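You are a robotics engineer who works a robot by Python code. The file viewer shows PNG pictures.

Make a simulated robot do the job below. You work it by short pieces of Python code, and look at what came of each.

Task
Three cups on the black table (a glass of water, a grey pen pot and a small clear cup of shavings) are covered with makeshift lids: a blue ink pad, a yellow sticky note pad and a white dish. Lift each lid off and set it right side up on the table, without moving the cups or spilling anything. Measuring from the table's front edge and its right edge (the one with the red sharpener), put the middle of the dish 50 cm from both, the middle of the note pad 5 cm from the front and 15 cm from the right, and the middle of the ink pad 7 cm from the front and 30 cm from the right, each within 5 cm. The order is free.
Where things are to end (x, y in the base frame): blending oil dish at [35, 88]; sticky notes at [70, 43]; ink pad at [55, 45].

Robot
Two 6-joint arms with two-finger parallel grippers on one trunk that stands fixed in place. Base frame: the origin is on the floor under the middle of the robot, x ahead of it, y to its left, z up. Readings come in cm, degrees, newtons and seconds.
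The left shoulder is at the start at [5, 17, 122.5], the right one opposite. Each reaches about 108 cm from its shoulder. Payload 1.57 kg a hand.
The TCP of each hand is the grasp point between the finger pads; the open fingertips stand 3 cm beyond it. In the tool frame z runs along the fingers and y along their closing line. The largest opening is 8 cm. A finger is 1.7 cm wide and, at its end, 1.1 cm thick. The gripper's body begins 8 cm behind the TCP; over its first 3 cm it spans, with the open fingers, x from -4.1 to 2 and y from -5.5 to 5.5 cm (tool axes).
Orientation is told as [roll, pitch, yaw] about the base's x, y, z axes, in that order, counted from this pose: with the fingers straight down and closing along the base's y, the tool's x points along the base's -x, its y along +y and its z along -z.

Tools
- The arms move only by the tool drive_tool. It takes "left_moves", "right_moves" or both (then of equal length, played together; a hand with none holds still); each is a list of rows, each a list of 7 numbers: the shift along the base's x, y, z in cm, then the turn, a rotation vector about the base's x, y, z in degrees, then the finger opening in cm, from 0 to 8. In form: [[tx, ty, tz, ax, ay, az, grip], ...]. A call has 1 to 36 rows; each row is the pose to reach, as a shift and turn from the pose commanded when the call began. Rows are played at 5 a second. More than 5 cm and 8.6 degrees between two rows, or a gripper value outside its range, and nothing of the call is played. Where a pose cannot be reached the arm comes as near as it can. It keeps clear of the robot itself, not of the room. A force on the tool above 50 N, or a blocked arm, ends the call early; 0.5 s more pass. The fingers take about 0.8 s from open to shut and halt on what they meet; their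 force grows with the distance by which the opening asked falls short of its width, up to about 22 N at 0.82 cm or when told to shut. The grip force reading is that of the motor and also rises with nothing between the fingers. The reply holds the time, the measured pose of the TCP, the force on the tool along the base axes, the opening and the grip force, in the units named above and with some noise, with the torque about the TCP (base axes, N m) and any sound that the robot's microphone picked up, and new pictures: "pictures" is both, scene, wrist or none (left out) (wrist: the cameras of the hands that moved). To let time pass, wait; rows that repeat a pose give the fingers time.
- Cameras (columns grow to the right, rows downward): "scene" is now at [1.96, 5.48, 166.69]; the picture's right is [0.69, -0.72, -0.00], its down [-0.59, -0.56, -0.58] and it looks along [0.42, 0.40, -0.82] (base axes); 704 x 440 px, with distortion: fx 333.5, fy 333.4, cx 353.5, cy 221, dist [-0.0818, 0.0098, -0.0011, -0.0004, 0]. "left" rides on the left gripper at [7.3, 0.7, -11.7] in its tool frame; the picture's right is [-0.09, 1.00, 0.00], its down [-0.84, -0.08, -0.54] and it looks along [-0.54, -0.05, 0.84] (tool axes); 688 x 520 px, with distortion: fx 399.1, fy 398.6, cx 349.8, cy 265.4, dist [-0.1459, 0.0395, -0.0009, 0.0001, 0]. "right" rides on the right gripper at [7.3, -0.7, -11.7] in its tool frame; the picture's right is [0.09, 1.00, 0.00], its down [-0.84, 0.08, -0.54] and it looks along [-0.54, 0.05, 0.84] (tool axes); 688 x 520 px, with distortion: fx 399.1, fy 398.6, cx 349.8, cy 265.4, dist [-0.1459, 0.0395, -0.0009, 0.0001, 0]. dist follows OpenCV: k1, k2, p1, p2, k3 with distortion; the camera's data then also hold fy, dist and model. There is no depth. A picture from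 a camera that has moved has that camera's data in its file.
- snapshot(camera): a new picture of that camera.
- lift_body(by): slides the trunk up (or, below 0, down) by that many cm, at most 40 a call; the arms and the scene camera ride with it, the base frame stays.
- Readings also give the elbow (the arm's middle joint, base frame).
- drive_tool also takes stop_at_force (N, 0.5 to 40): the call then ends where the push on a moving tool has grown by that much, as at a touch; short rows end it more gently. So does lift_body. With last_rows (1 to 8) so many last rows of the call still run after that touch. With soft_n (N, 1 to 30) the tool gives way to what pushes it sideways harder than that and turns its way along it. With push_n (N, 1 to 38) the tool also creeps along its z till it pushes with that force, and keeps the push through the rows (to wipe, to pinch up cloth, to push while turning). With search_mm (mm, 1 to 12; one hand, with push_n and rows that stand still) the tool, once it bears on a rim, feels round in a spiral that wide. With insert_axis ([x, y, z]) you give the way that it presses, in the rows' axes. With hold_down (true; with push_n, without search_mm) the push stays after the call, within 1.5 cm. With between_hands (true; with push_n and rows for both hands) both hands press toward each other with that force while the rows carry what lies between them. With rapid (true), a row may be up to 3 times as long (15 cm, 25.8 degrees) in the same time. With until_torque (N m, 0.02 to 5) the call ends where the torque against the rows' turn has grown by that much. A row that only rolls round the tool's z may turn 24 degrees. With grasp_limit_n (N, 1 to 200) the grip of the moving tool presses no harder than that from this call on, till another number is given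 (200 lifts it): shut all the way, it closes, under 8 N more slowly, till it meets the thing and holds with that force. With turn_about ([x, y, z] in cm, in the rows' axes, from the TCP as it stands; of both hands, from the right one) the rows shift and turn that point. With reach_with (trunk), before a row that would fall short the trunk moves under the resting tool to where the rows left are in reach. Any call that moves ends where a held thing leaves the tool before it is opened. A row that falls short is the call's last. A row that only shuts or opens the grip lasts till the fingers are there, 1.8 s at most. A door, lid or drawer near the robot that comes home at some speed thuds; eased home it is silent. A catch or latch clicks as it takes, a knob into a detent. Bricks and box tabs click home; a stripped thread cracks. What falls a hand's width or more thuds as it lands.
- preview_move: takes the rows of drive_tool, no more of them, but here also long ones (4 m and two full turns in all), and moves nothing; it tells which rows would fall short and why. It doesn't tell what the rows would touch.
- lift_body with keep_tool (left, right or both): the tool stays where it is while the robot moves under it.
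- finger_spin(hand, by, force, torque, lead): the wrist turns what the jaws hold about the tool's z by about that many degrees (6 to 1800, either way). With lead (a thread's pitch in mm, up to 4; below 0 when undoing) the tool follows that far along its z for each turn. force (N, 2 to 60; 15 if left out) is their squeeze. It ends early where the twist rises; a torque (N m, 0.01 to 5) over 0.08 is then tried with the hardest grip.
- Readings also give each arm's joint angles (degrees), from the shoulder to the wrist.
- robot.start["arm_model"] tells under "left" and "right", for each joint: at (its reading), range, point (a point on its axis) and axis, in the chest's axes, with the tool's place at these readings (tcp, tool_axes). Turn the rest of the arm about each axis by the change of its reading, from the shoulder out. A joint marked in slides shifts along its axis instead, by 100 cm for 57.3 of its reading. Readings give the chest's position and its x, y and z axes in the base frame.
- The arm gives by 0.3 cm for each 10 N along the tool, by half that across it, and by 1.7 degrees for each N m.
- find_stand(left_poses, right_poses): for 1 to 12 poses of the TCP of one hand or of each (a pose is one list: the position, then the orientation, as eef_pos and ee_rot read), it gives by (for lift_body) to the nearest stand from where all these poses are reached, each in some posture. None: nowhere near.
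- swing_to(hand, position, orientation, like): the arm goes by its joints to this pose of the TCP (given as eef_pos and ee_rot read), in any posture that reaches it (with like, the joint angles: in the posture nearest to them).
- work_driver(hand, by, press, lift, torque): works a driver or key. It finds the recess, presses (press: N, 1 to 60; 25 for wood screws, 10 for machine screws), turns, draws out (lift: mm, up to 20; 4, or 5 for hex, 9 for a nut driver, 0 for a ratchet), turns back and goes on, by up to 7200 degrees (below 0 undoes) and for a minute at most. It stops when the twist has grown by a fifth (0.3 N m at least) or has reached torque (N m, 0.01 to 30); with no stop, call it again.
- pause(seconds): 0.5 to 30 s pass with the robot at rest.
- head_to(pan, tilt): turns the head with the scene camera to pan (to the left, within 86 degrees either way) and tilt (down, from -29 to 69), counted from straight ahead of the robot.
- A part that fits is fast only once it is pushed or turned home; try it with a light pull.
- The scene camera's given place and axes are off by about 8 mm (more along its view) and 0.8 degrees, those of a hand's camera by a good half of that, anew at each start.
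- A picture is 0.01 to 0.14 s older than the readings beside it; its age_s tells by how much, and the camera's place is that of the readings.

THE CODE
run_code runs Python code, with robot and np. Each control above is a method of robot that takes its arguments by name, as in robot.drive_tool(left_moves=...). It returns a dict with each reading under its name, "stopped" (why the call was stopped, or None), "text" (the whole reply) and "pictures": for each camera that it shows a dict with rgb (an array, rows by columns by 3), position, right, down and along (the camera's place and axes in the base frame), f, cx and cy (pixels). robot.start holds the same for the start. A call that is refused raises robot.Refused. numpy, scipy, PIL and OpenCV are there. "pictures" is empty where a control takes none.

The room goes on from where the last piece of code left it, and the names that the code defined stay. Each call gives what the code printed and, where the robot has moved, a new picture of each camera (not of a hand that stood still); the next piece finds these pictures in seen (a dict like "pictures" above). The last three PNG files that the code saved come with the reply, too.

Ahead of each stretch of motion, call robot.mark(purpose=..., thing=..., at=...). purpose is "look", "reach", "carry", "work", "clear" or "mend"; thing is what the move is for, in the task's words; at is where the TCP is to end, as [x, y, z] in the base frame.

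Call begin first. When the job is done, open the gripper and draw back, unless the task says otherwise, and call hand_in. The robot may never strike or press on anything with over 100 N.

Request:
begin()

```text
The code runs in /workdir/runs/start0.
t: 0.0
left_eef_pos: [79.33, 17.07, 100.32]
left_ee_rot: [0.1, 0.1, 0.0]
left_wrist_force: [-0.2, 0.2, -0.2]
left_torque: [-0.02, -0.01, 0.03]
left_width: 7.98
left_finger_force: 0.1
left_joint angles: [0.0, 0.0, 9.3, 10.3, 0.0, -90.0, 0.0]
left_elbow: [69.21, 17.22, 122.45]
right_eef_pos: [65.57, 4.49, 100.33]
right_ee_rot: [-0.1, 0.2, 0.0]
right_wrist_force: [-0.1, 0.6, 0.1]
right_torque: [0.03, -0.02, -0.02]
right_width: 8.0
right_finger_force: 0.0
right_joint angles: [-19.5, 0.0, 6.9, 6.9, 0.0, -90.0, 19.5]
right_elbow: [56.17, 1.1, 122.47]
trunk travel left (down, up): [-73.0, 24.0]
chest position: [0.11, 0.06, 122.43]
chest axes: [[1.0, 0.0, -0.0016], [0.0, 1.0, -0.0003], [0.0016, 0.0003, 1.0]]
head pan, tilt: [43.6, 54.6]
at 0 s; pictures: scene, right, left
```

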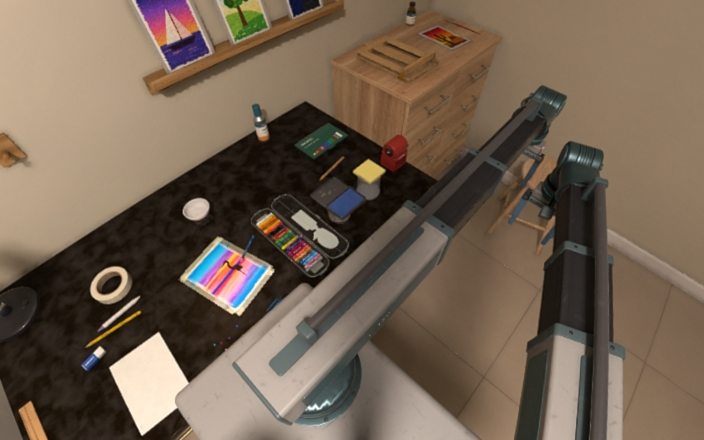

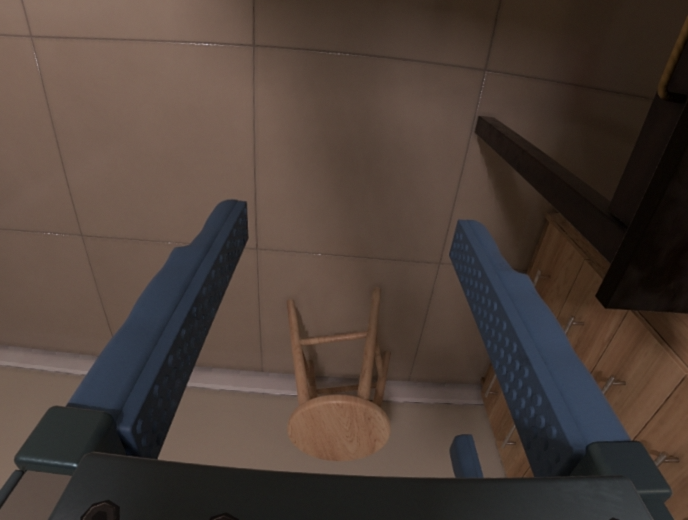

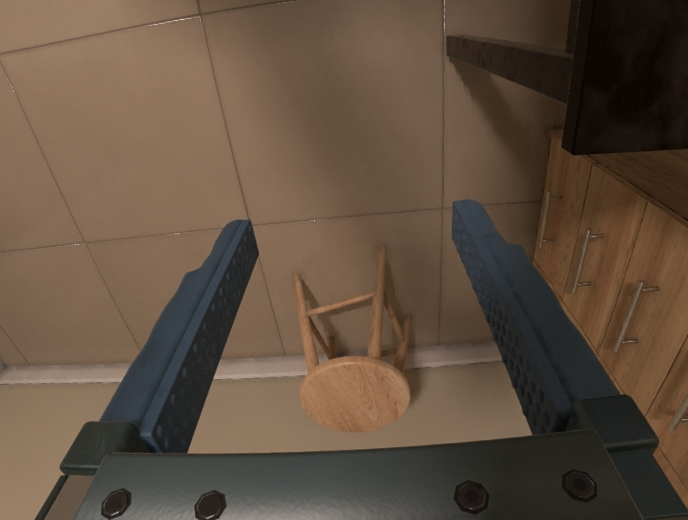

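```python
import cv2, json
from PIL import Image
S=robot.start
print(S.keys())
print(json.dumps(S['arm_model'],default=lambda o:np.array(o).tolist())[:4000])
p=S['pictures']['scene']
print({k:v for k,v in p.items() if k!='rgb'})
def crop(p,box,sc,name):
    im=Image.fromarray(np.array(p['rgb'],dtype=np.uint8)).crop(box)
    im=im.resize((im.width*sc,im.height*sc),Image.BICUBIC); im.save(name)
crop(p,(290,115,430,245),7,'a.png')
crop(p,(140,80,460,350),3,'b.png')
```

```text
dict_keys(['stopped', 'text', 't', 'left_eef_pos', 'left_ee_rot', 'left_wrist_force', 'left_torque', 'left_width', 'left_finger_force', 'left_joint angles', 'left_elbow', 'right_eef_pos', 'right_ee_rot', 'right_wrist_force', 'right_torque', 'right_width', 'right_finger_force', 'right_joint angles', 'right_elbow', 'trunk travel left (down, up)', 'chest position', 'chest axes', 'head pan, tilt', 'pictures', 'arm_model'])
{"left": {"at": [0.0, 0.0, 9.31, 10.28, 0.0, -89.96, -0.01], "range": [[-107.0, 107.0], [0.0, 0.0], [0.0, 14.0], [0.0, 14.0], [-164.0, 164.0], [-115.0, 115.0], [-172.0, 172.0]], "point": [[4.82, 16.96, -10.91], [4.81, 16.96, 0.09], [49.06, 16.96, 0.16], [68.99, 16.96, 0.19], [68.99, 16.96, 0.19], [78.99, 16.96, 0.2], [79.01, 16.97, -6.3]], "axis": [[-0.0016, -0.0003, 1.0], [0.0, 0.0, 0.0], [1.0, 0.0, 0.0016], [1.0, 0.0, 0.0016], [-1.0, 0.0, -0.0016], [0.0, -1.0, -0.0003], [-0.0023, -0.0003, 1.0]], "slides": [false, false, true, true, false, false, false], "tcp": [79.04, 16.97, -21.8], "tool_axes": [[-1.0, 0.0001, -0.0023], [0.0001, 1.0, 0.0003], [0.0023, 0.0003, -1.0]]}, "right": {"at": [-19.52, 0.01, 6.87, 6.87, -0.01, -89.97, 19.52], "range": [[-107.0, 107.0], [0.0, 0.0], [0.0, 14.0], [0.0, 14.0], [-164.0, 164.0], [-115.0, 115.0], [-172.0, 172.0]], "point": [[4.82, -17.04, -10.93], [4.81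, -17.04, 0.07], [42.5, -3.68, 0.14], [55.68, 1.0, 0.16], [55.68, 1.0, 0.16], [65.11, 4.34, 0.18], [65.12, 4.34, -6.32]], "axis": [[0.0016, 0.0003, -1.0], [0.0, 0.0, 0.0], [0.9425, 0.3342, 0.0016], [0.9425, 0.3342, 0.0016], [0.9425, 0.3342, 0.0016], [0.3342, -0.9425, 0.0004], [0.0022, 0.0003, -1.0]], "slides": [false, false, true, true, false, false, false], "tcp": [65.16, 4.35, -21.82], "tool_axes": [[-1.0, 0.0, -0.0022], [0.0, 1.0, 0.0003], [0.0022, 0.0003, -1.0]]}}
{'position': array([  1.96,   5.48, 166.69]), 'right': array([ 0.6897, -0.724 , -0.0009]), 'down': array([-0.5908, -0.5622, -0.5787]), 'along': array([ 0.4185,  0.3997, -0.8155]), 'f': 333.5, 'cx': 353.5, 'cy': 221.0, 'fy': 333.4, 'dist': array([-0.0818,  0.0098, -0.0011, -0.0004,  0.    ]), 'model': 'radial', 'age_s': 0.055}
at 0 s; pictures: a.png, b.png
```

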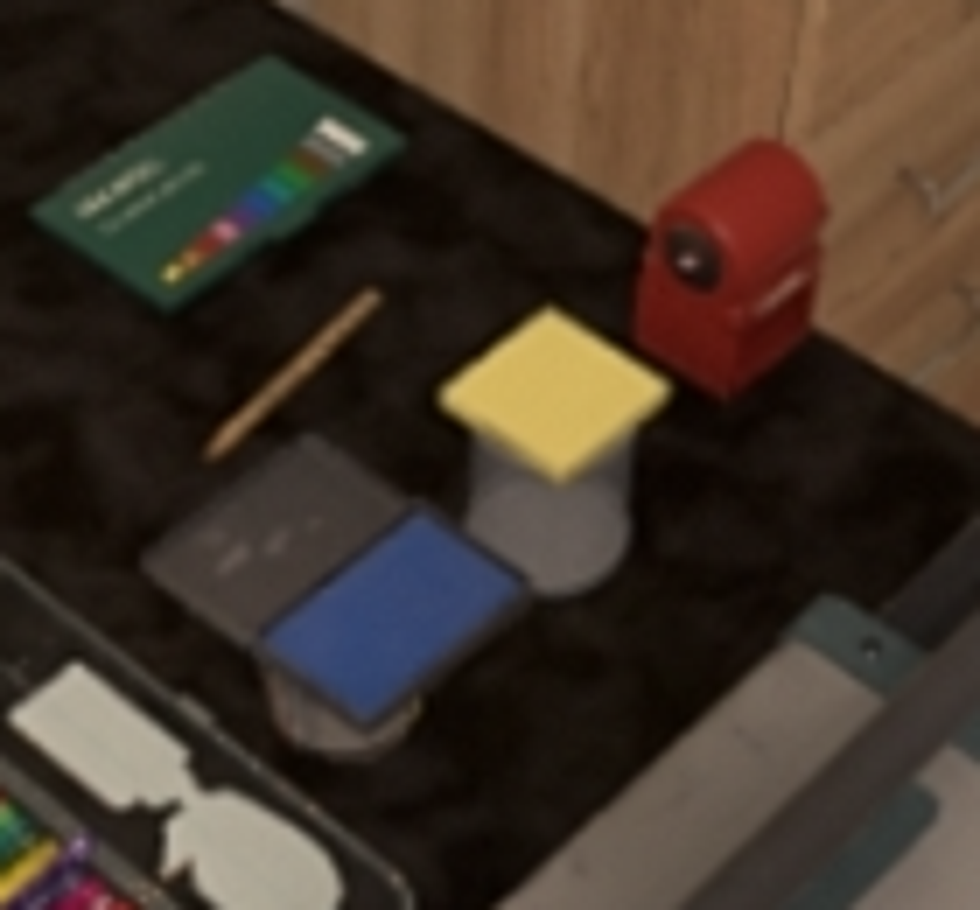

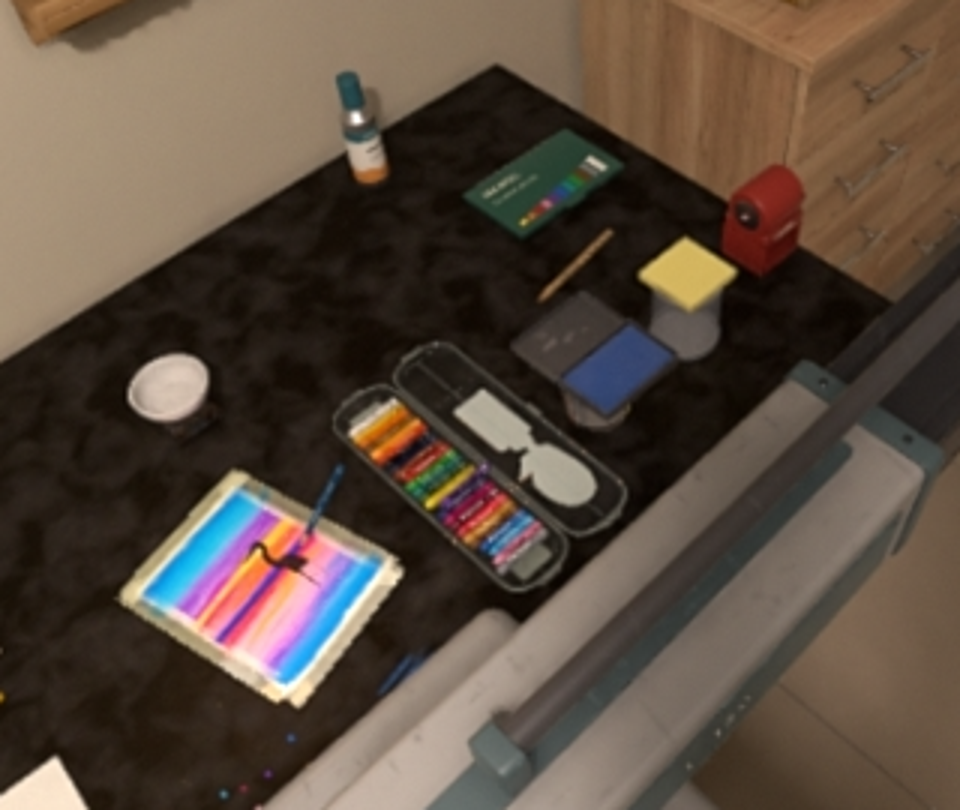

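```python
def K(p): return np.array([[p['f'],0,p['cx']],[0,p.get('fy',p['f']),p['cy']],[0,0,1.]])
def Rm(p): return np.array([p['right'],p['down'],p['along']],float).T
def ray(p,uv):
    n=cv2.undistortPointsIter(np.array([[uv]],float),K(p),np.array(p['dist'],float),None,None,(3,50,1e-9))[0,0]
    d=Rm(p)@np.array([n[0],n[1],1]); return np.array(p['position'],float),d/np.linalg.norm(d)
def atz(p,uv,z):
    o,d=ray(p,uv); return o+d*(z-o[2])/d[2]
def proj(p,X):
    X=np.atleast_2d(np.array(X,float)); c=(X-p['position'])@Rm(p)
    return cv2.projectPoints(c,np.zeros(3),np.zeros(3),K(p),np.array(p['dist'],float))[0][:,0]
def tri(obs):
    A=np.zeros((3,3));b=np.zeros(3);rs=[]
    for p,uv in obs:
        o,d=ray(p,uv);M=np.eye(3)-np.outer(d,d);A+=M;b+=M@o;rs.append((o,M))
    X=np.linalg.solve(A,b);return X,[np.linalg.norm(M@(X-o)) for o,M in rs]
np.set_printoptions(precision=2,suppress=True)
P0=S['pictures']
try:
    print(tri([(P0['left'],(575,154)),(P0['right'],(606,308))]))
except Exception as e:
    print(e)
    def ray(p,uv):
        xd=np.array([(uv[0]-p['cx'])/p['f'],(uv[1]-p['cy'])/p['fy']]);x=xd.copy();k1,k2,p1,p2,k3=p['dist']
        for i in range(40):
            r2=x@x;rad=1+k1*r2+k2*r2*r2+k3*r2**3
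            t=np.array([2*p1*x[0]*x[1]+p2*(r2+2*x[0]**2),p1*(r2+2*x[1]**2)+2*p2*x[0]*x[1]])
            x=(xd-t)/rad
        d=Rm(p)@np.array([x[0],x[1],1]); return np.array(p['position'],float),d/np.linalg.norm(d)
    print(tri([(P0['left'],(575,154)),(P0['right'],(606,308))]))
ps=P0['scene']
for z in (72,74,75,76,78):
    print(z,atz(ps,(305.5,101.5),z),atz(ps,(436,180),z),atz(P0['left'],(575,154),z),atz(P0['right'],(606,308),z))
# average snapshots
ims=[robot.snapshot(camera='scene')['pictures']['scene'] for i in range(6)]
psa=dict(ims[-1]);psa['rgb']=np.mean([i['rgb'] for i in ims],0)
def cropg(p,box,sc,name,g=0.6):
    a=(np.array(p['rgb'],float)/255)**g*255
    im=Image.fromarray(a.astype(np.uint8)).crop(box)
    im=im.resize((im.width*sc,im.height*sc),Image.BICUBIC); im.save(name)
cropg(psa,(300,145,400,235),10,'a.png')
cropg(psa,(170,185,230,240),14,'b.png')
print(robot.preview_move(left_moves=[[0,0,-5,0,0,0,8]])['text'])
```

```text
(array([84.6 , 38.15, 75.72]), [np.float64(0.17477810578126254), np.float64(0.17477810578129138)])
72 [ 85.17 116.29  72.  ] [86.35 42.25 72.  ] [85.77 40.4  72.  ] [87.44 41.54 72.  ]
74 [ 83.41 113.95  74.  ] [84.57 41.47 74.  ] [85.08 39.27 74.  ] [85.97 39.64 74.  ]
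75 [ 82.53 112.78  75.  ] [83.68 41.09 75.  ] [84.74 38.7  75.  ] [85.23 38.69 75.  ]
76 [ 81.65 111.61  76.  ] [82.79 40.7  76.  ] [84.39 38.14 76.  ] [84.5  37.74 76.  ]
78 [ 79.9  109.27  78.  ] [81.01 39.92 78.  ] [83.7 37.  78. ] [83.02 35.84 78.  ]
left hand would fall short: row 1 (row 1: the arm can't take that pose from this posture; short by 4.9 cm and 0.0 degrees; the last pose is in reach with the trunk moved by -5.0 cm; with reach_with the robot looks for a place from which the rows are in reach)
at 0 s; pictures: scene, a.png, b.png
```

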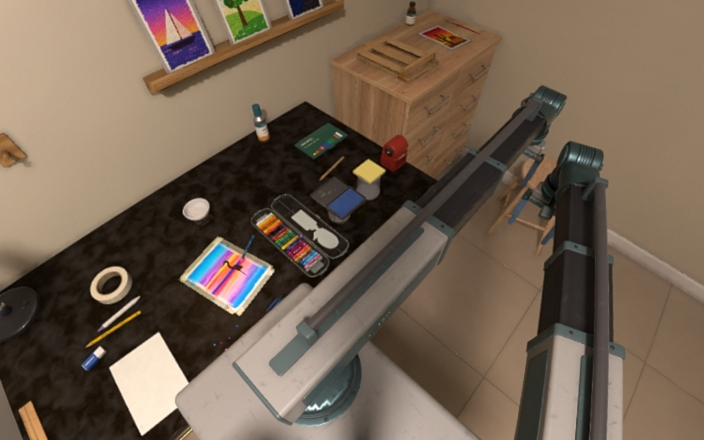

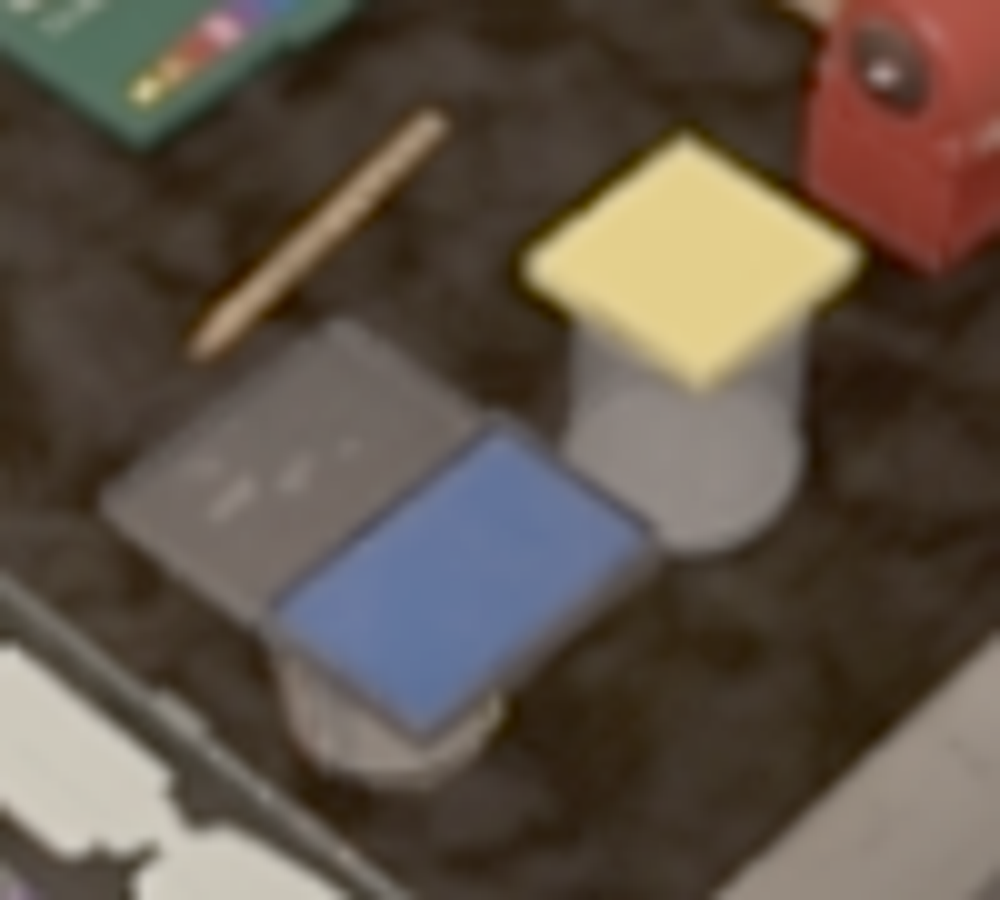

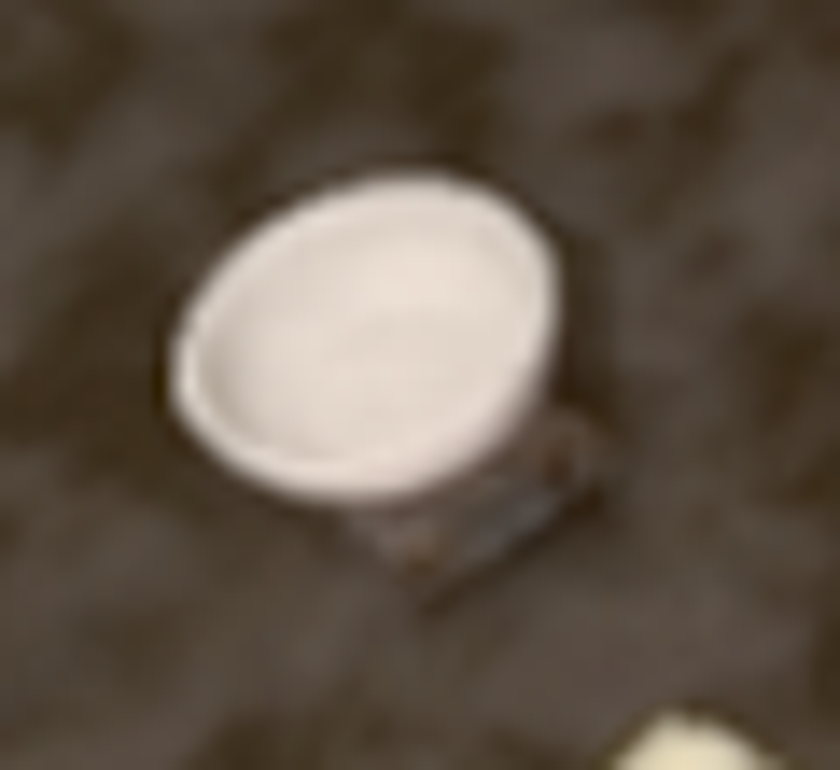

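```python
def px(box,sc,u,v): return (box[0]+u/sc-0.5,box[1]+v/sc-0.5)
b=(300,145)
print('pot base',atz(ps,px(b,10,685,470),75.3),atz(ps,px(b,10,565,470),75.3),atz(ps,px(b,10,805,455),75.3))
print('glass base',atz(ps,px(b,10,395,700),75.3))
for z in (83,85,87):
    N=np.array([atz(ps,px(b,10,*q),z) for q in [(688,133),(865,258),(700,385),(520,263)]])
    print('notes',z,N.mean(0),N[:,:2].tolist(),np.linalg.norm(N-np.roll(N,1,0),axis=1))
    N=np.array([atz(ps,px(b,10,*q),z) for q in [(500,408),(668,540),(425,750),(255,620)]])
    print('ink',z,N.mean(0),N[:,:2].round(1).tolist(),np.linalg.norm(N-np.roll(N,1,0),axis=1))
    print('inklid',[atz(ps,px(b,10,*q),z) for q in [(335,315),(97,500)]])
b=(170,185)
for z in (79,81,83):
    N=np.array([atz(ps,px(b,14,*q),z) for q in [(170,375),(560,290),(420,172),(330,490)]])
    print('dish',z,N.mean(0),np.linalg.norm(N[0]-N[1]),np.linalg.norm(N[2]-N[3]))
print('cup',atz(ps,px(b,14,430,600),75.3),atz(ps,px(b,14,600,480),75.3))
im=np.array(psa['rgb']).astype(np.uint8).copy()
# top-down rectified view
xs=np.arange(0,100,0.1);ys=np.arange(120,25,-0.1)
X,Y=np.meshgrid(xs,ys);uv=proj(ps,np.c_[X.ravel(),Y.ravel(),np.full(X.size,75.3)]).reshape(*X.shape,2).astype(np.float32)
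td=cv2.remap(((im/255)**0.7*255).astype(np.uint8),uv[...,0],uv[...,1],cv2.INTER_CUBIC)
for t in [(35,88),(70,43),(55,45)]: cv2.circle(td,(int(t[0]*10),int((120-t[1])*10)),50,(0,255,0),1)
Image.fromarray(td).save('a.png')
```

```text
pot base [61.84 55.46 75.3 ] [58.87 58.58 75.3 ] [65.35 52.8  75.3 ]
glass base [47.42 55.73 75.3 ]
notes 83 [64.13 57.49 83.  ] [[68.5588516435952, 61.73989942918283], [68.22257236400819, 53.18685773281746], [59.91295947980045, 53.38765625865622], [59.81579464041952, 61.65402732165472]] [8.74 8.56 8.31 8.27]
ink 83 [48.6 53.4 83. ] [[54.6, 57.5], [54.2, 49.7], [42.9, 49.5], [42.8, 57.0]] [11.81  7.88 11.35  7.49]
inklid [array([53.71, 64.54, 83.  ]), array([42.62, 64.31, 83.  ])]
notes 85 [62.64 56.25 85.  ] [[66.9672910833468, 60.39541623097078], [66.63904811107456, 52.0467727111227], [58.528016010334554, 52.24277261046272], [58.433173188862106, 60.311596270832524]] [8.53 8.36 8.11 8.07]
ink 85 [47.49 52.26 85.  ] [[53.3, 56.3], [53.0, 48.6], [41.9, 48.4], [41.8, 55.7]] [11.53  7.69 11.08  7.32]
inklid [array([52.48, 63.13, 85.  ]), array([41.65, 62.9 , 85.  ])]
notes 87 [61.16 55.01 87.  ] [[65.37573052309837, 59.05093303275875], [65.05552385814092, 50.906687689427926], [57.14307254086865, 51.09788896226925], [57.0505517373047, 58.96916522001034]] [8.33 8.15 7.91 7.87]
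ink 87 [46.37 51.11 87.  ] [[52.0, 55.0], [51.7, 47.5], [40.9, 47.4], [40.8, 54.5]] [11.25  7.51 10.81  7.14]
inklid [array([51.24, 61.71, 87.  ]), array([40.68, 61.5 , 87.  ])]
dish 79 [14.14 90.7  79.  ] 9.401486872326666 9.69425264669025
dish 81 [13.86 88.75 81.  ] 9.18706135351434 9.473149838007608
dish 83 [13.58 86.81 83.  ] 8.972635834702006 9.252047029324975
cup [11.3  85.89 75.3 ] [16.18 85.93 75.3 ]
at 0 s; pictures: a.png
```

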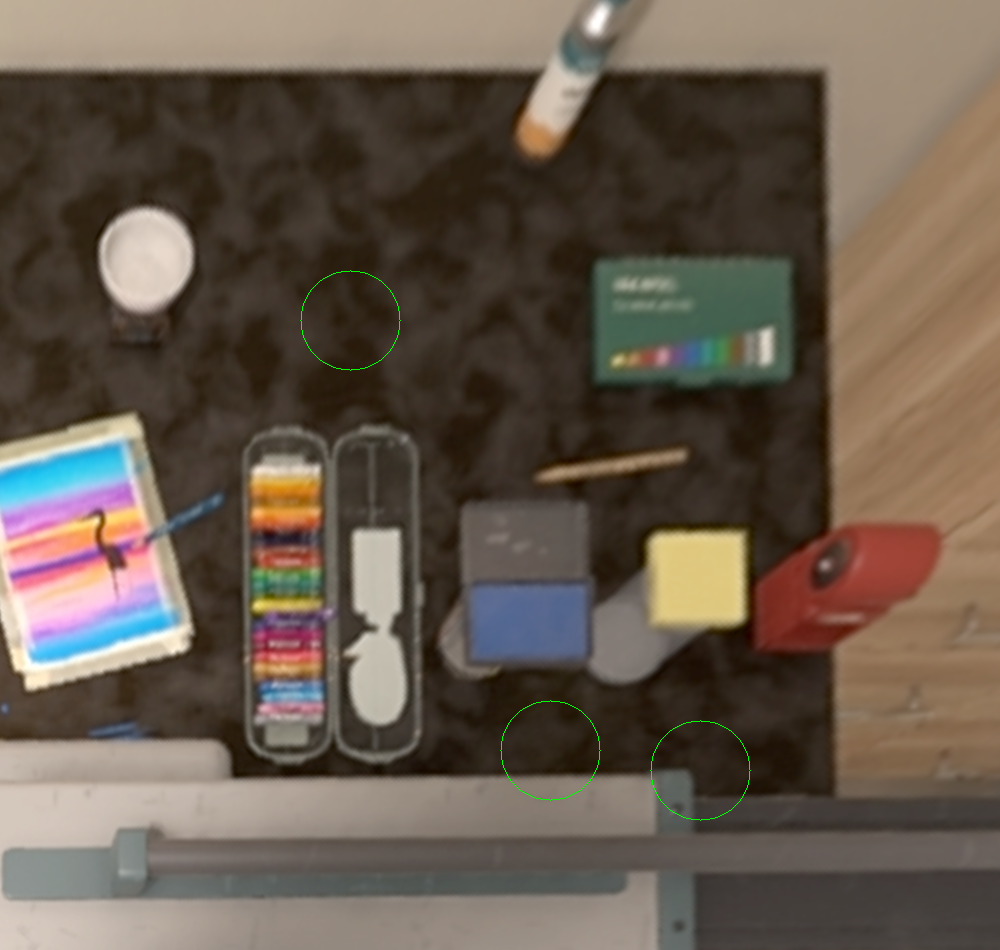

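```python
from scipy.spatial.transform import Rotation as Ro
R0=np.diag([-1.,1,-1])
def Rtool(rpy): return Ro.from_euler('xyz',rpy,degrees=True).as_matrix()@R0
LOG=[]
st=S
def show(r):
    global st
    st=r
    print({k:(np.round(r[k],2).tolist() if k!='stopped' else r[k]) for k in ['stopped','t','left_eef_pos','left_ee_rot','left_wrist_force','left_torque','left_width','left_finger_force','left_joint angles','chest position'] if k in r})
    for l in r['text'].split('\n'):
        if 'sound' in l.lower() or 'heard' in l.lower(): print(l)
def ease(n,a=0.25):
    t=(np.arange(n)+0.5)/n; v=np.minimum(1,np.minimum(t,1-t)/a); s=np.cumsum(v); return s/s[-1]
def rows(d,rv=(0,0,0),g0=8,g1=None,vmax=4.0,wmax=8.0,nmin=2):
    d=np.array(d,float);rv=np.array(rv,float);g1=g0 if g1 is None else g1
    n=nmin
    while True:
        s=ease(n);m=np.diff(np.r_[0,s]).max()
        if m*np.linalg.norm(d)<=vmax and m*np.linalg.norm(rv)<=wmax:break
        n+=1
    return [[*map(float,d*k),*map(float,rv*k),float(g0+(g1-g0)*k)] for k in s]
def snap(cam='left',n=4):
    rs=[robot.snapshot(camera=cam) for i in range(n)]
    p=dict(rs[-1]['pictures'][cam]);p['rgb']=np.mean([r['pictures'][cam]['rgb'] for r in rs],0)
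    for k in ('position','right','down','along'): p[k]=np.mean([r['pictures'][cam][k] for r in rs],0)
    if 'left_eef_pos' in rs[-1]:
        p['tcp']=np.mean([r['left_eef_pos'] for r in rs],0);p['rpy']=np.mean([r['left_ee_rot'] for r in rs],0);p['w']=np.mean([r['left_width'] for r in rs])
    return p
L0=snap(); print(L0.get('tcp'),L0.get('rpy'))
mv=rows([65.5-79.33,43-17.07,0],[0,0,90])
print(len(mv),robot.preview_move(left_moves=mv)['text'])
robot.mark(purpose='reach',thing='yellow sticky note pad',at=[62.5,55.5,88.5])
show(robot.drive_tool(left_moves=mv))
L1=snap()
```

```text
None None
15 every row is in reach
{'stopped': None, 't': 3.8, 'left_eef_pos': [65.73, 42.99, 100.35], 'left_ee_rot': [0.2, 0.1, 90.0], 'left_wrist_force': [-0.4, -0.6, -0.3], 'left_torque': [0.01, 0.03, 0.0], 'left_width': 7.98, 'left_finger_force': 0.2, 'left_joint angles': [23.2, 0.0, 6.9, 7.8, 0.0, -90.0, 66.8], 'chest position': [0.09, 0.11, 122.43]}
at 4 s; pictures: scene, left
```

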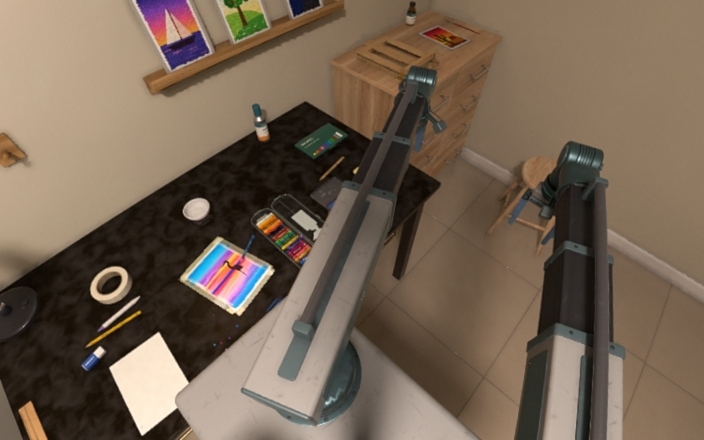

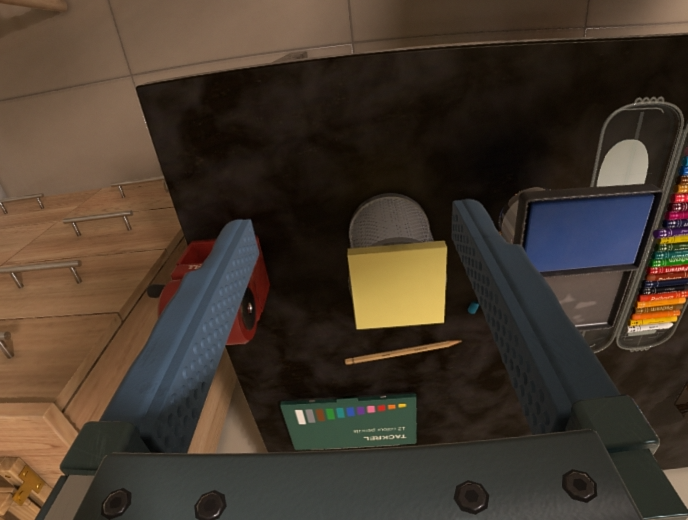

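```python
cropg(L1,(335,180,495,345),6,'a.png',0.7)
cropg(L1,(485,165,688,360),5,'b.png',0.6)
cropg(L1,(120,65,280,275),5,'c.png',0.6)
print({k:v for k,v in L1.items() if k!='rgb'})
```

```text
{'position': array([ 64.92,  35.62, 112.15]), 'right': array([-1.  ,  0.09,  0.  ]), 'down': array([0.08, 0.84, 0.54]), 'along': array([ 0.05,  0.54, -0.84]), 'f': 399.1, 'cx': 349.8, 'cy': 265.4, 'fy': 398.6, 'dist': array([-0.15,  0.04, -0.  ,  0.  ,  0.  ]), 'model': 'radial', 'age_s': 0.04}
at 4 s; pictures: a.png, b.png, c.png
```

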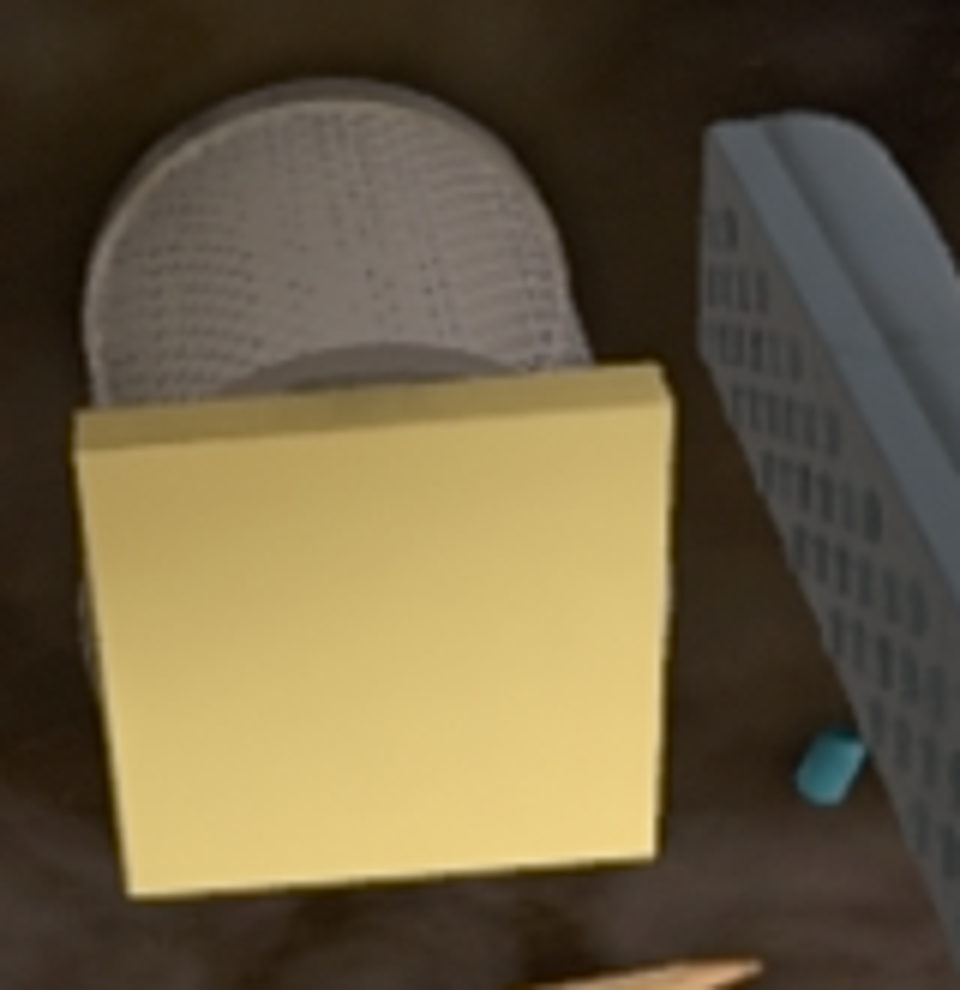

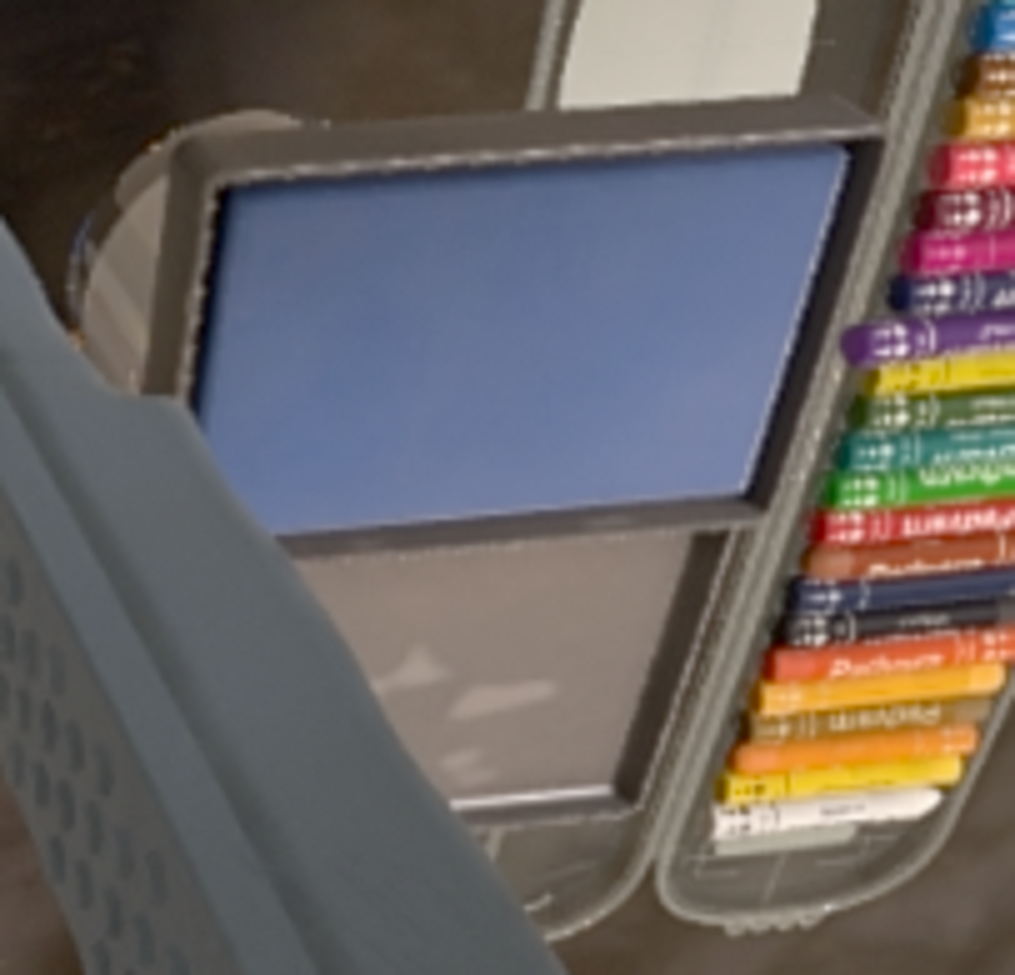

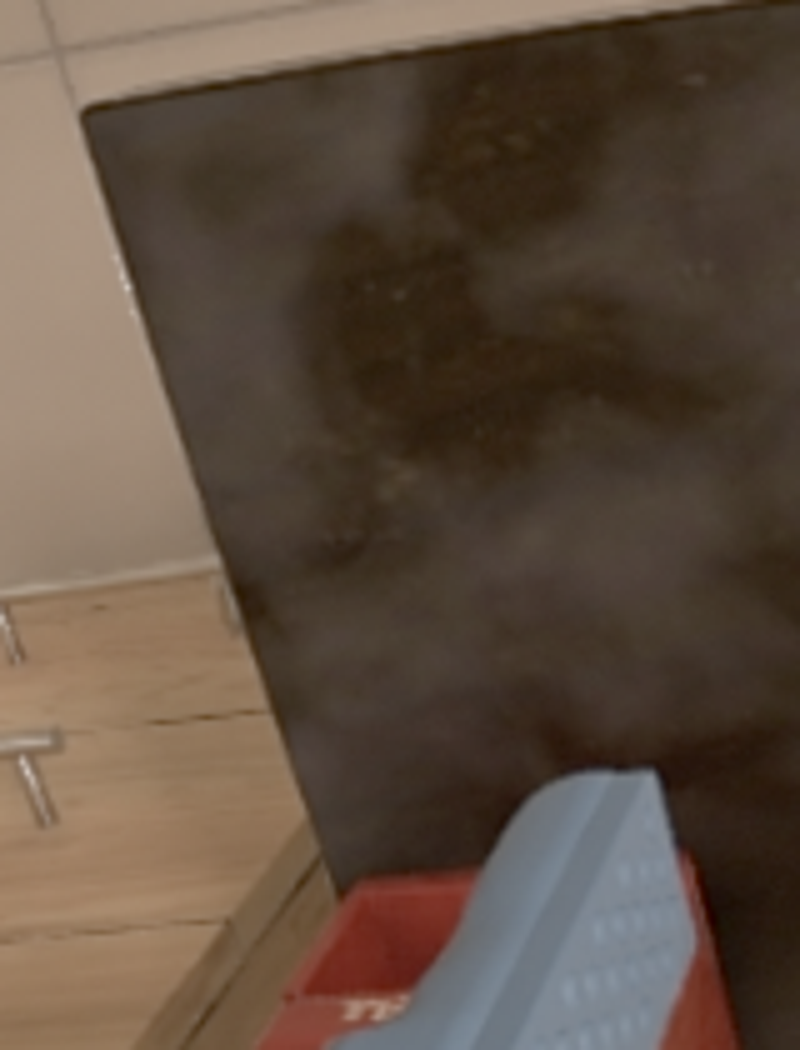

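```python
L1['tcp']=np.array(st['left_eef_pos']);L1['rpy']=np.array(st['left_ee_rot'])
S1=snap('scene')
bs=(300,145);bl=(335,180)
nS=[px(bs,10,*q) for q in [(688,135),(863,256),(700,380),(522,262)]]
nL1=[px(bl,6,*q) for q in [(128,898),(75,454),(676,398),(657,858)]]
N=[]
for a,c in zip(nS,nL1):
    X,e=tri([(ps,a),(L1,c)]);N.append(X);print(X,np.round(e,2))
for z in (85,85.5,86,86.5,87):
    N=np.array([atz(L1,q,z) for q in nL1]);print(z,N.mean(0),np.linalg.norm(N-np.roll(N,1,0),axis=1),N[:,:2].round(2).tolist())
print('corner',tri([(P0['left'],(575,154)),(P0['right'],(606,308)),(L1,px((120,65),5,80,107))]))
print(atz(L1,px((120,65),5,80,107),75),atz(L1,(680,35),75),atz(S1,(441,184),75))
# fingertips
Rt=Rtool(L1['rpy'])
for sy in (-4,4):
    for sx in (.85,-.85):
        print(sx,sy,proj(L1,L1['tcp']+Rt@[sx,sy,3]))
print(px(bl,6,708,128),px(bl,6,700,350),px((120,65),5,655,770),px((120,65),5,695,945))
print('cam in tool',Rt.T@(L1['position']-L1['tcp']))
```

```text
[66.61 59.99 85.19] [0.18 0.18]
[66.61 52.07 85.04] [0.05 0.05]
[58.61 52.15 85.  ] [0.2 0.2]
[58.54 60.25 84.84] [0.13 0.13]
85 [62.6  55.96 85.  ] [7.99 7.89 7.98 8.03] [[66.57, 59.93], [66.61, 52.04], [58.63, 51.92], [58.58, 59.95]]
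85.5 [62.64 55.58 85.5 ] [7.85 7.74 7.83 7.88] [[66.54, 59.48], [66.58, 51.74], [58.75, 51.62], [58.69, 59.5]]
86 [62.68 55.21 86.  ] [7.7  7.6  7.68 7.73] [[66.51, 59.03], [66.55, 51.43], [58.86, 51.32], [58.81, 59.05]]
86.5 [62.73 54.83 86.5 ] [7.55 7.45 7.54 7.58] [[66.48, 58.59], [66.51, 51.13], [58.98, 51.02], [58.93, 58.6]]
87 [62.77 54.46 87.  ] [7.41 7.31 7.39 7.44] [[66.45, 58.14], [66.48, 50.83], [59.1, 50.72], [59.04, 58.15]]
corner (array([84.59, 38.3 , 75.48]), [np.float64(0.11947318603984837), np.float64(0.27772912518494225), np.float64(0.23213088506712748)])
[84.58 38.35 75.  ] [35.6  37.99 75.  ] [83.32 38.6  75.  ]
0.85 -4 [[247.28 212.28]]
-0.85 -4 [[256.06 247.77]]
0.85 4 [[443.52 195.47]]
-0.85 4 [[442.41 232.7 ]]
(452.5, 200.83333333333334) (451.1666666666667, 237.83333333333334) (250.5, 218.5) (258.5, 253.5)
cam in tool [  7.39   0.85 -11.78]
at 4 s; pictures: none, as the robot has not moved
```

```python
def go(target,rv=(0,0,0),g0=8,g1=None,**kw):
    d=np.array(target,float)-np.array(st['left_eef_pos'])[:len(target)]
    if len(d)==2:d=np.r_[d,0]
    show(robot.drive_tool(left_moves=rows(d,rv,g0,g1,**kw)))
def snapL():
    p=snap();p['tcp']=np.array(st['left_eef_pos']);p['rpy']=np.array(st['left_ee_rot']);p['w']=st['left_width'];return p
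go([62.65,55.3],vmax=3)
L2=snapL()
cropg(L2,(270,30,430,190),6,'a.png',0.7)
cropg(L2,(460,10,688,260),4,'b.png',0.6)
```

```text
{'stopped': None, 't': 5.5, 'left_eef_pos': [62.38, 55.42, 100.32], 'left_ee_rot': [0.2, 0.1, 90.0], 'left_wrist_force': [0.1, 0.1, -0.1], 'left_torque': [0.0, 0.0, 0.02], 'left_width': 7.98, 'left_finger_force': 0.2, 'left_joint angles': [33.8, 0.0, 7.8, 8.7, 0.1, -90.0, 56.2], 'chest position': [0.3, 0.27, 122.47]}
at 6 s; pictures: scene, left, a.png, b.png
```

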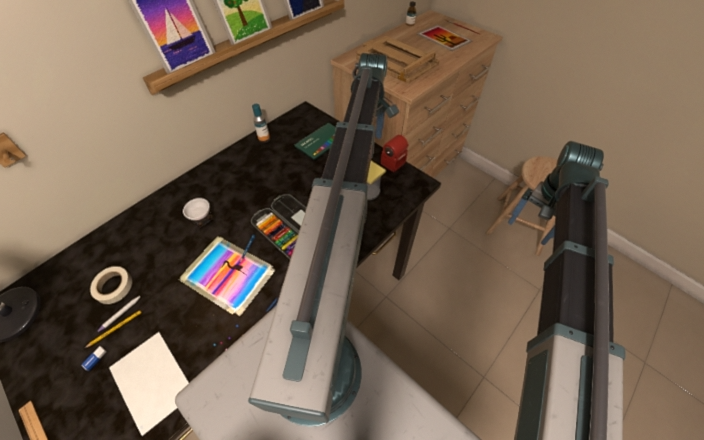

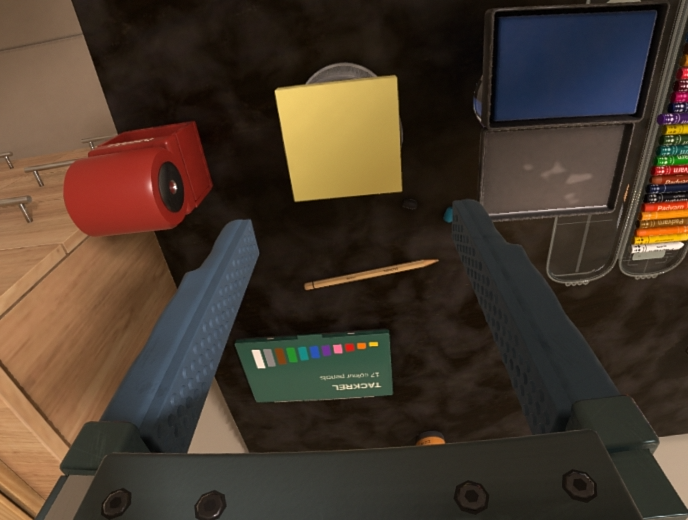

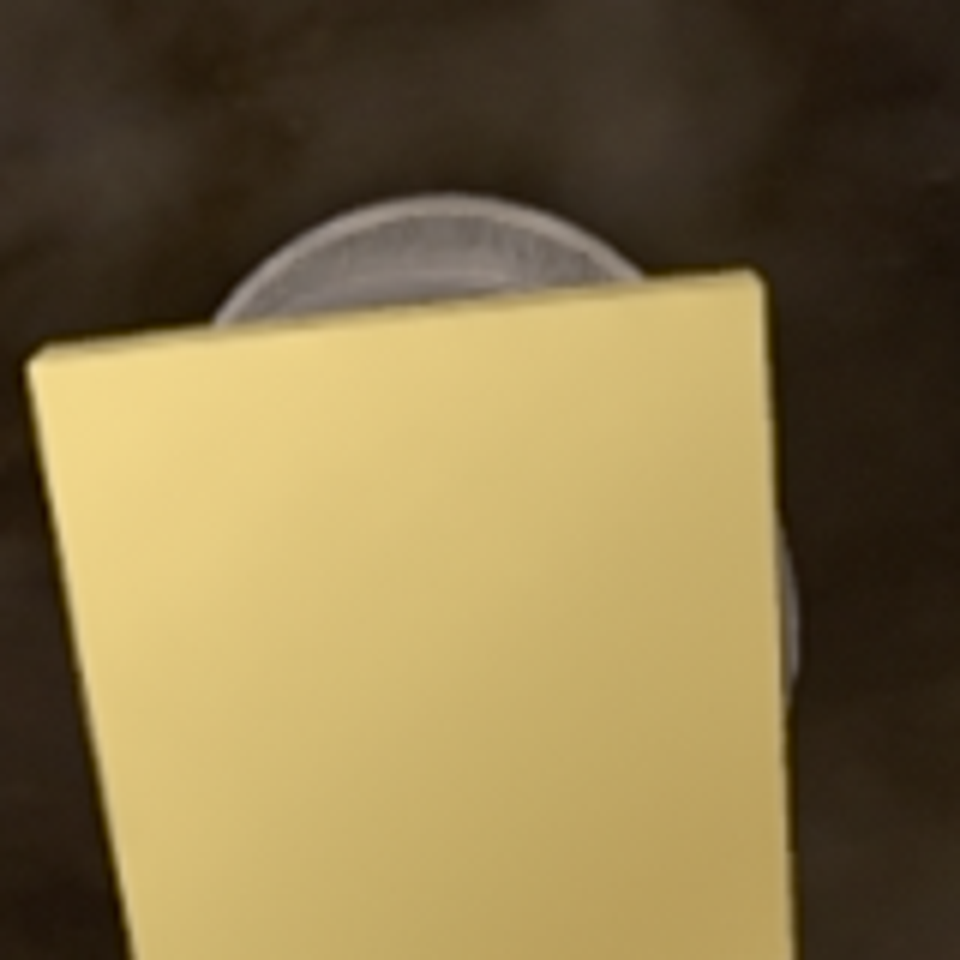

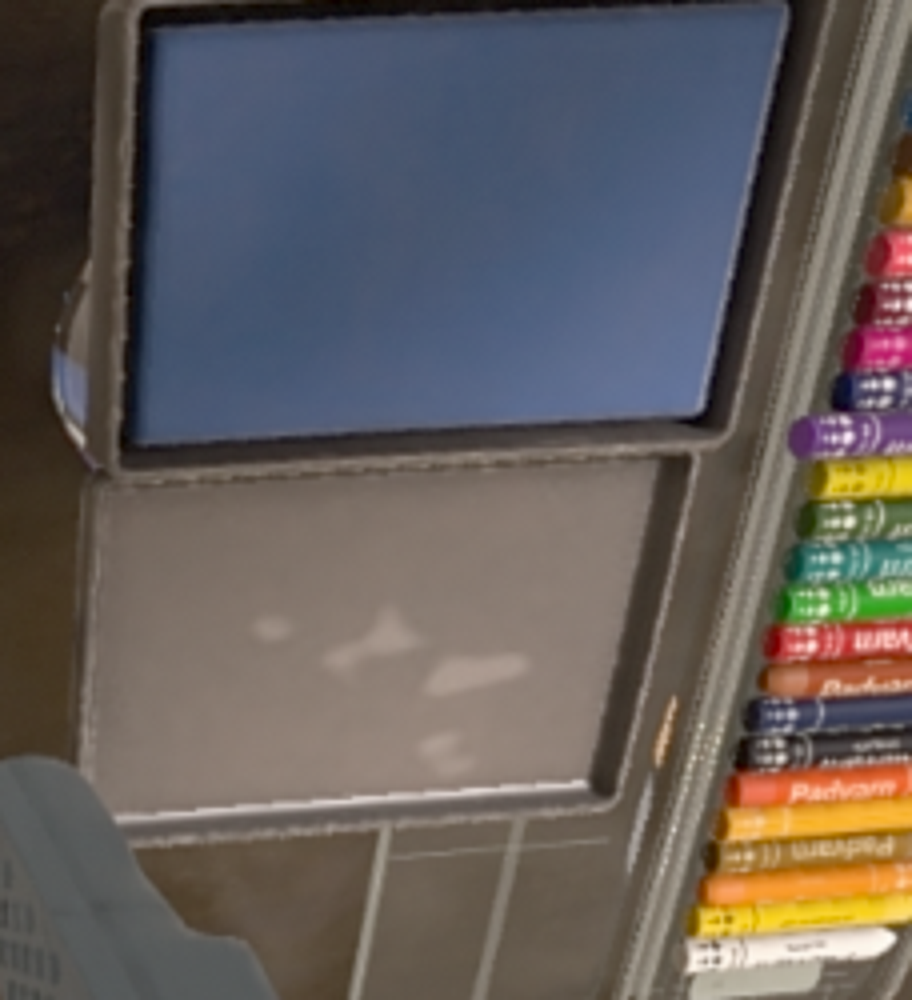

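```python
pp=np.array([robot.snapshot(camera='left')['pictures']['left']['position'] for i in range(6)]);print(pp, L2['position'])
print('cam in tool',Rtool(L2['rpy']).T@(L2['position']-L2['tcp']))
from scipy.ndimage import map_coordinates
def edgefit(p,a,b,w=4,ch=None,t0=.1,t1=.9,n=40):
    im=np.array(p['rgb'],float); g=im.mean(2) if ch is None else ch(im)
    a=np.array(a,float);b=np.array(b,float);d=(b-a)/np.linalg.norm(b-a);nn=np.array([-d[1],d[0]]);out=[]
    s=np.arange(-w,w+.01,.1)
    for t in np.linspace(t0,t1,n):
        c=a+(b-a)*t;q=c+s[:,None]*nn
        v=map_coordinates(g,[q[:,1],q[:,0]],order=3,mode='nearest');gr=np.abs(np.gradient(v));k=gr.argmax()
        m=(np.abs(s-s[k])<1.2);out.append(c+nn*(s[m]*gr[m]**2).sum()/(gr[m]**2).sum())
    return np.array(out)
def quad(p,C,w=3,**kw):
    ns=[]
    for i in range(4):
        e=edgefit(p,C[i],C[(i+1)%4],w,n=16,**kw);D=np.array([ray(p,q)[1] for q in e]);ns.append(np.linalg.svd(D)[2][-1])
    out=[]
    for i in range(4):
        d=np.cross(ns[i-1],ns[i]);d*=np.sign(d@p['along']);out.append(proj(p,p['position']+d*20)[0])
    return np.array(out)
q1=quad(L1,nL1,2.5);q2=quad(L2,[(294,201),(274,90),(397,76),(402,191)],2.5)
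print(q1,q2,np.array(nL1))
q2m=q2.copy();q2m[1]=px((270,30),6,26,364);q2m[2]=px((270,30),6,765,281)
for qq,qa in ((q2,q1),(q2m,nL1)):
    N=[]
    for a,c in zip(qa,qq):
        X,e=tri([(L1,a),(L2,c)]);N.append(X);print(X,np.round(e,2))
    N=np.array(N);print(N.mean(0),np.linalg.norm(N-np.roll(N,1,0),axis=1))
print('bottom',tri([(L1,px(bl,6,78,412)),(L2,px((270,30),6,45,348))]),tri([(L1,px(bl,6,661,364)),(L2,px((270,30),6,755,269))]))
print('pencil',tri([(L1,(462,341)),(L2,(439,260))]))
```

```text
[[ 61.7   48.05 112.07]
 [ 61.7   48.05 112.07]
 [ 61.7   48.05 112.07]
 [ 61.7   48.05 112.07]
 [ 61.7   48.05 112.07]
 [ 61.7   48.05 112.07]] [ 61.7   48.05 112.07]
cam in tool [  7.39   0.72 -11.73]
[[356.04 329.01]
 [346.98 254.91]
 [446.56 246.69]
 [443.58 322.13]] [[294.16 201.35]
 [273.93  89.  ]
 [396.68  75.55]
 [401.66 191.18]] [[355.83 329.17]
 [347.   255.17]
 [447.17 245.83]
 [444.   322.5 ]]
[66.54 58.95 86.11] [0.06 0.06]
[66.59 51.31 86.2 ] [0.06 0.06]
[59.04 51.23 86.29] [0.07 0.07]
[58.97 58.85 86.2 ] [0.08 0.08]
[62.79 55.09 86.2 ] [7.57 7.64 7.55 7.62]
[66.55 58.95 86.12] [0.05 0.05]
[66.61 51.38 86.13] [0.07 0.07]
[58.98 51.3  86.07] [0.1 0.1]
[58.97 58.8  86.31] [0.09 0.09]
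[62.78 55.11 86.16] [7.58 7.56 7.63 7.5 ]
bottom (array([66.58, 51.38, 85.09]), [np.float64(0.07729810220535423), np.float64(0.07729810220532833)]) (array([58.99, 51.28, 85.22]), [np.float64(0.09605077068734298), np.float64(0.09605077068735696)])
pencil (array([54.12, 71.33, 76.04]), [np.float64(0.0630360513883507), np.float64(0.06303605138836663)])
at 6 s; pictures: none, as the robot has not moved
```

```python
show(robot.lift_body(by=-9.3))
L3=snapL();S3=snap('scene')
cropg(L3,(225,90,485,320),4,'a.png',0.7)
print(L3['position'],Rtool(L3['rpy']).T@(L3['position']-L3['tcp']))
```

```text
{'stopped': None, 't': 7.2, 'left_eef_pos': [62.44, 55.14, 90.9], 'left_ee_rot': [0.2, 0.1, 90.0], 'left_wrist_force': [-0.5, 0.1, 0.2], 'left_torque': [-0.02, -0.01, 0.02], 'left_width': 7.98, 'left_finger_force': 0.1, 'left_joint angles': [33.8, 0.0, 7.8, 8.7, 0.0, -90.0, 56.2], 'chest position': [0.09, 0.19, 113.11]}
[ 61.67  47.85 102.78] [  7.31   0.81 -11.86]
at 7 s; pictures: scene, right, left, a.png
```

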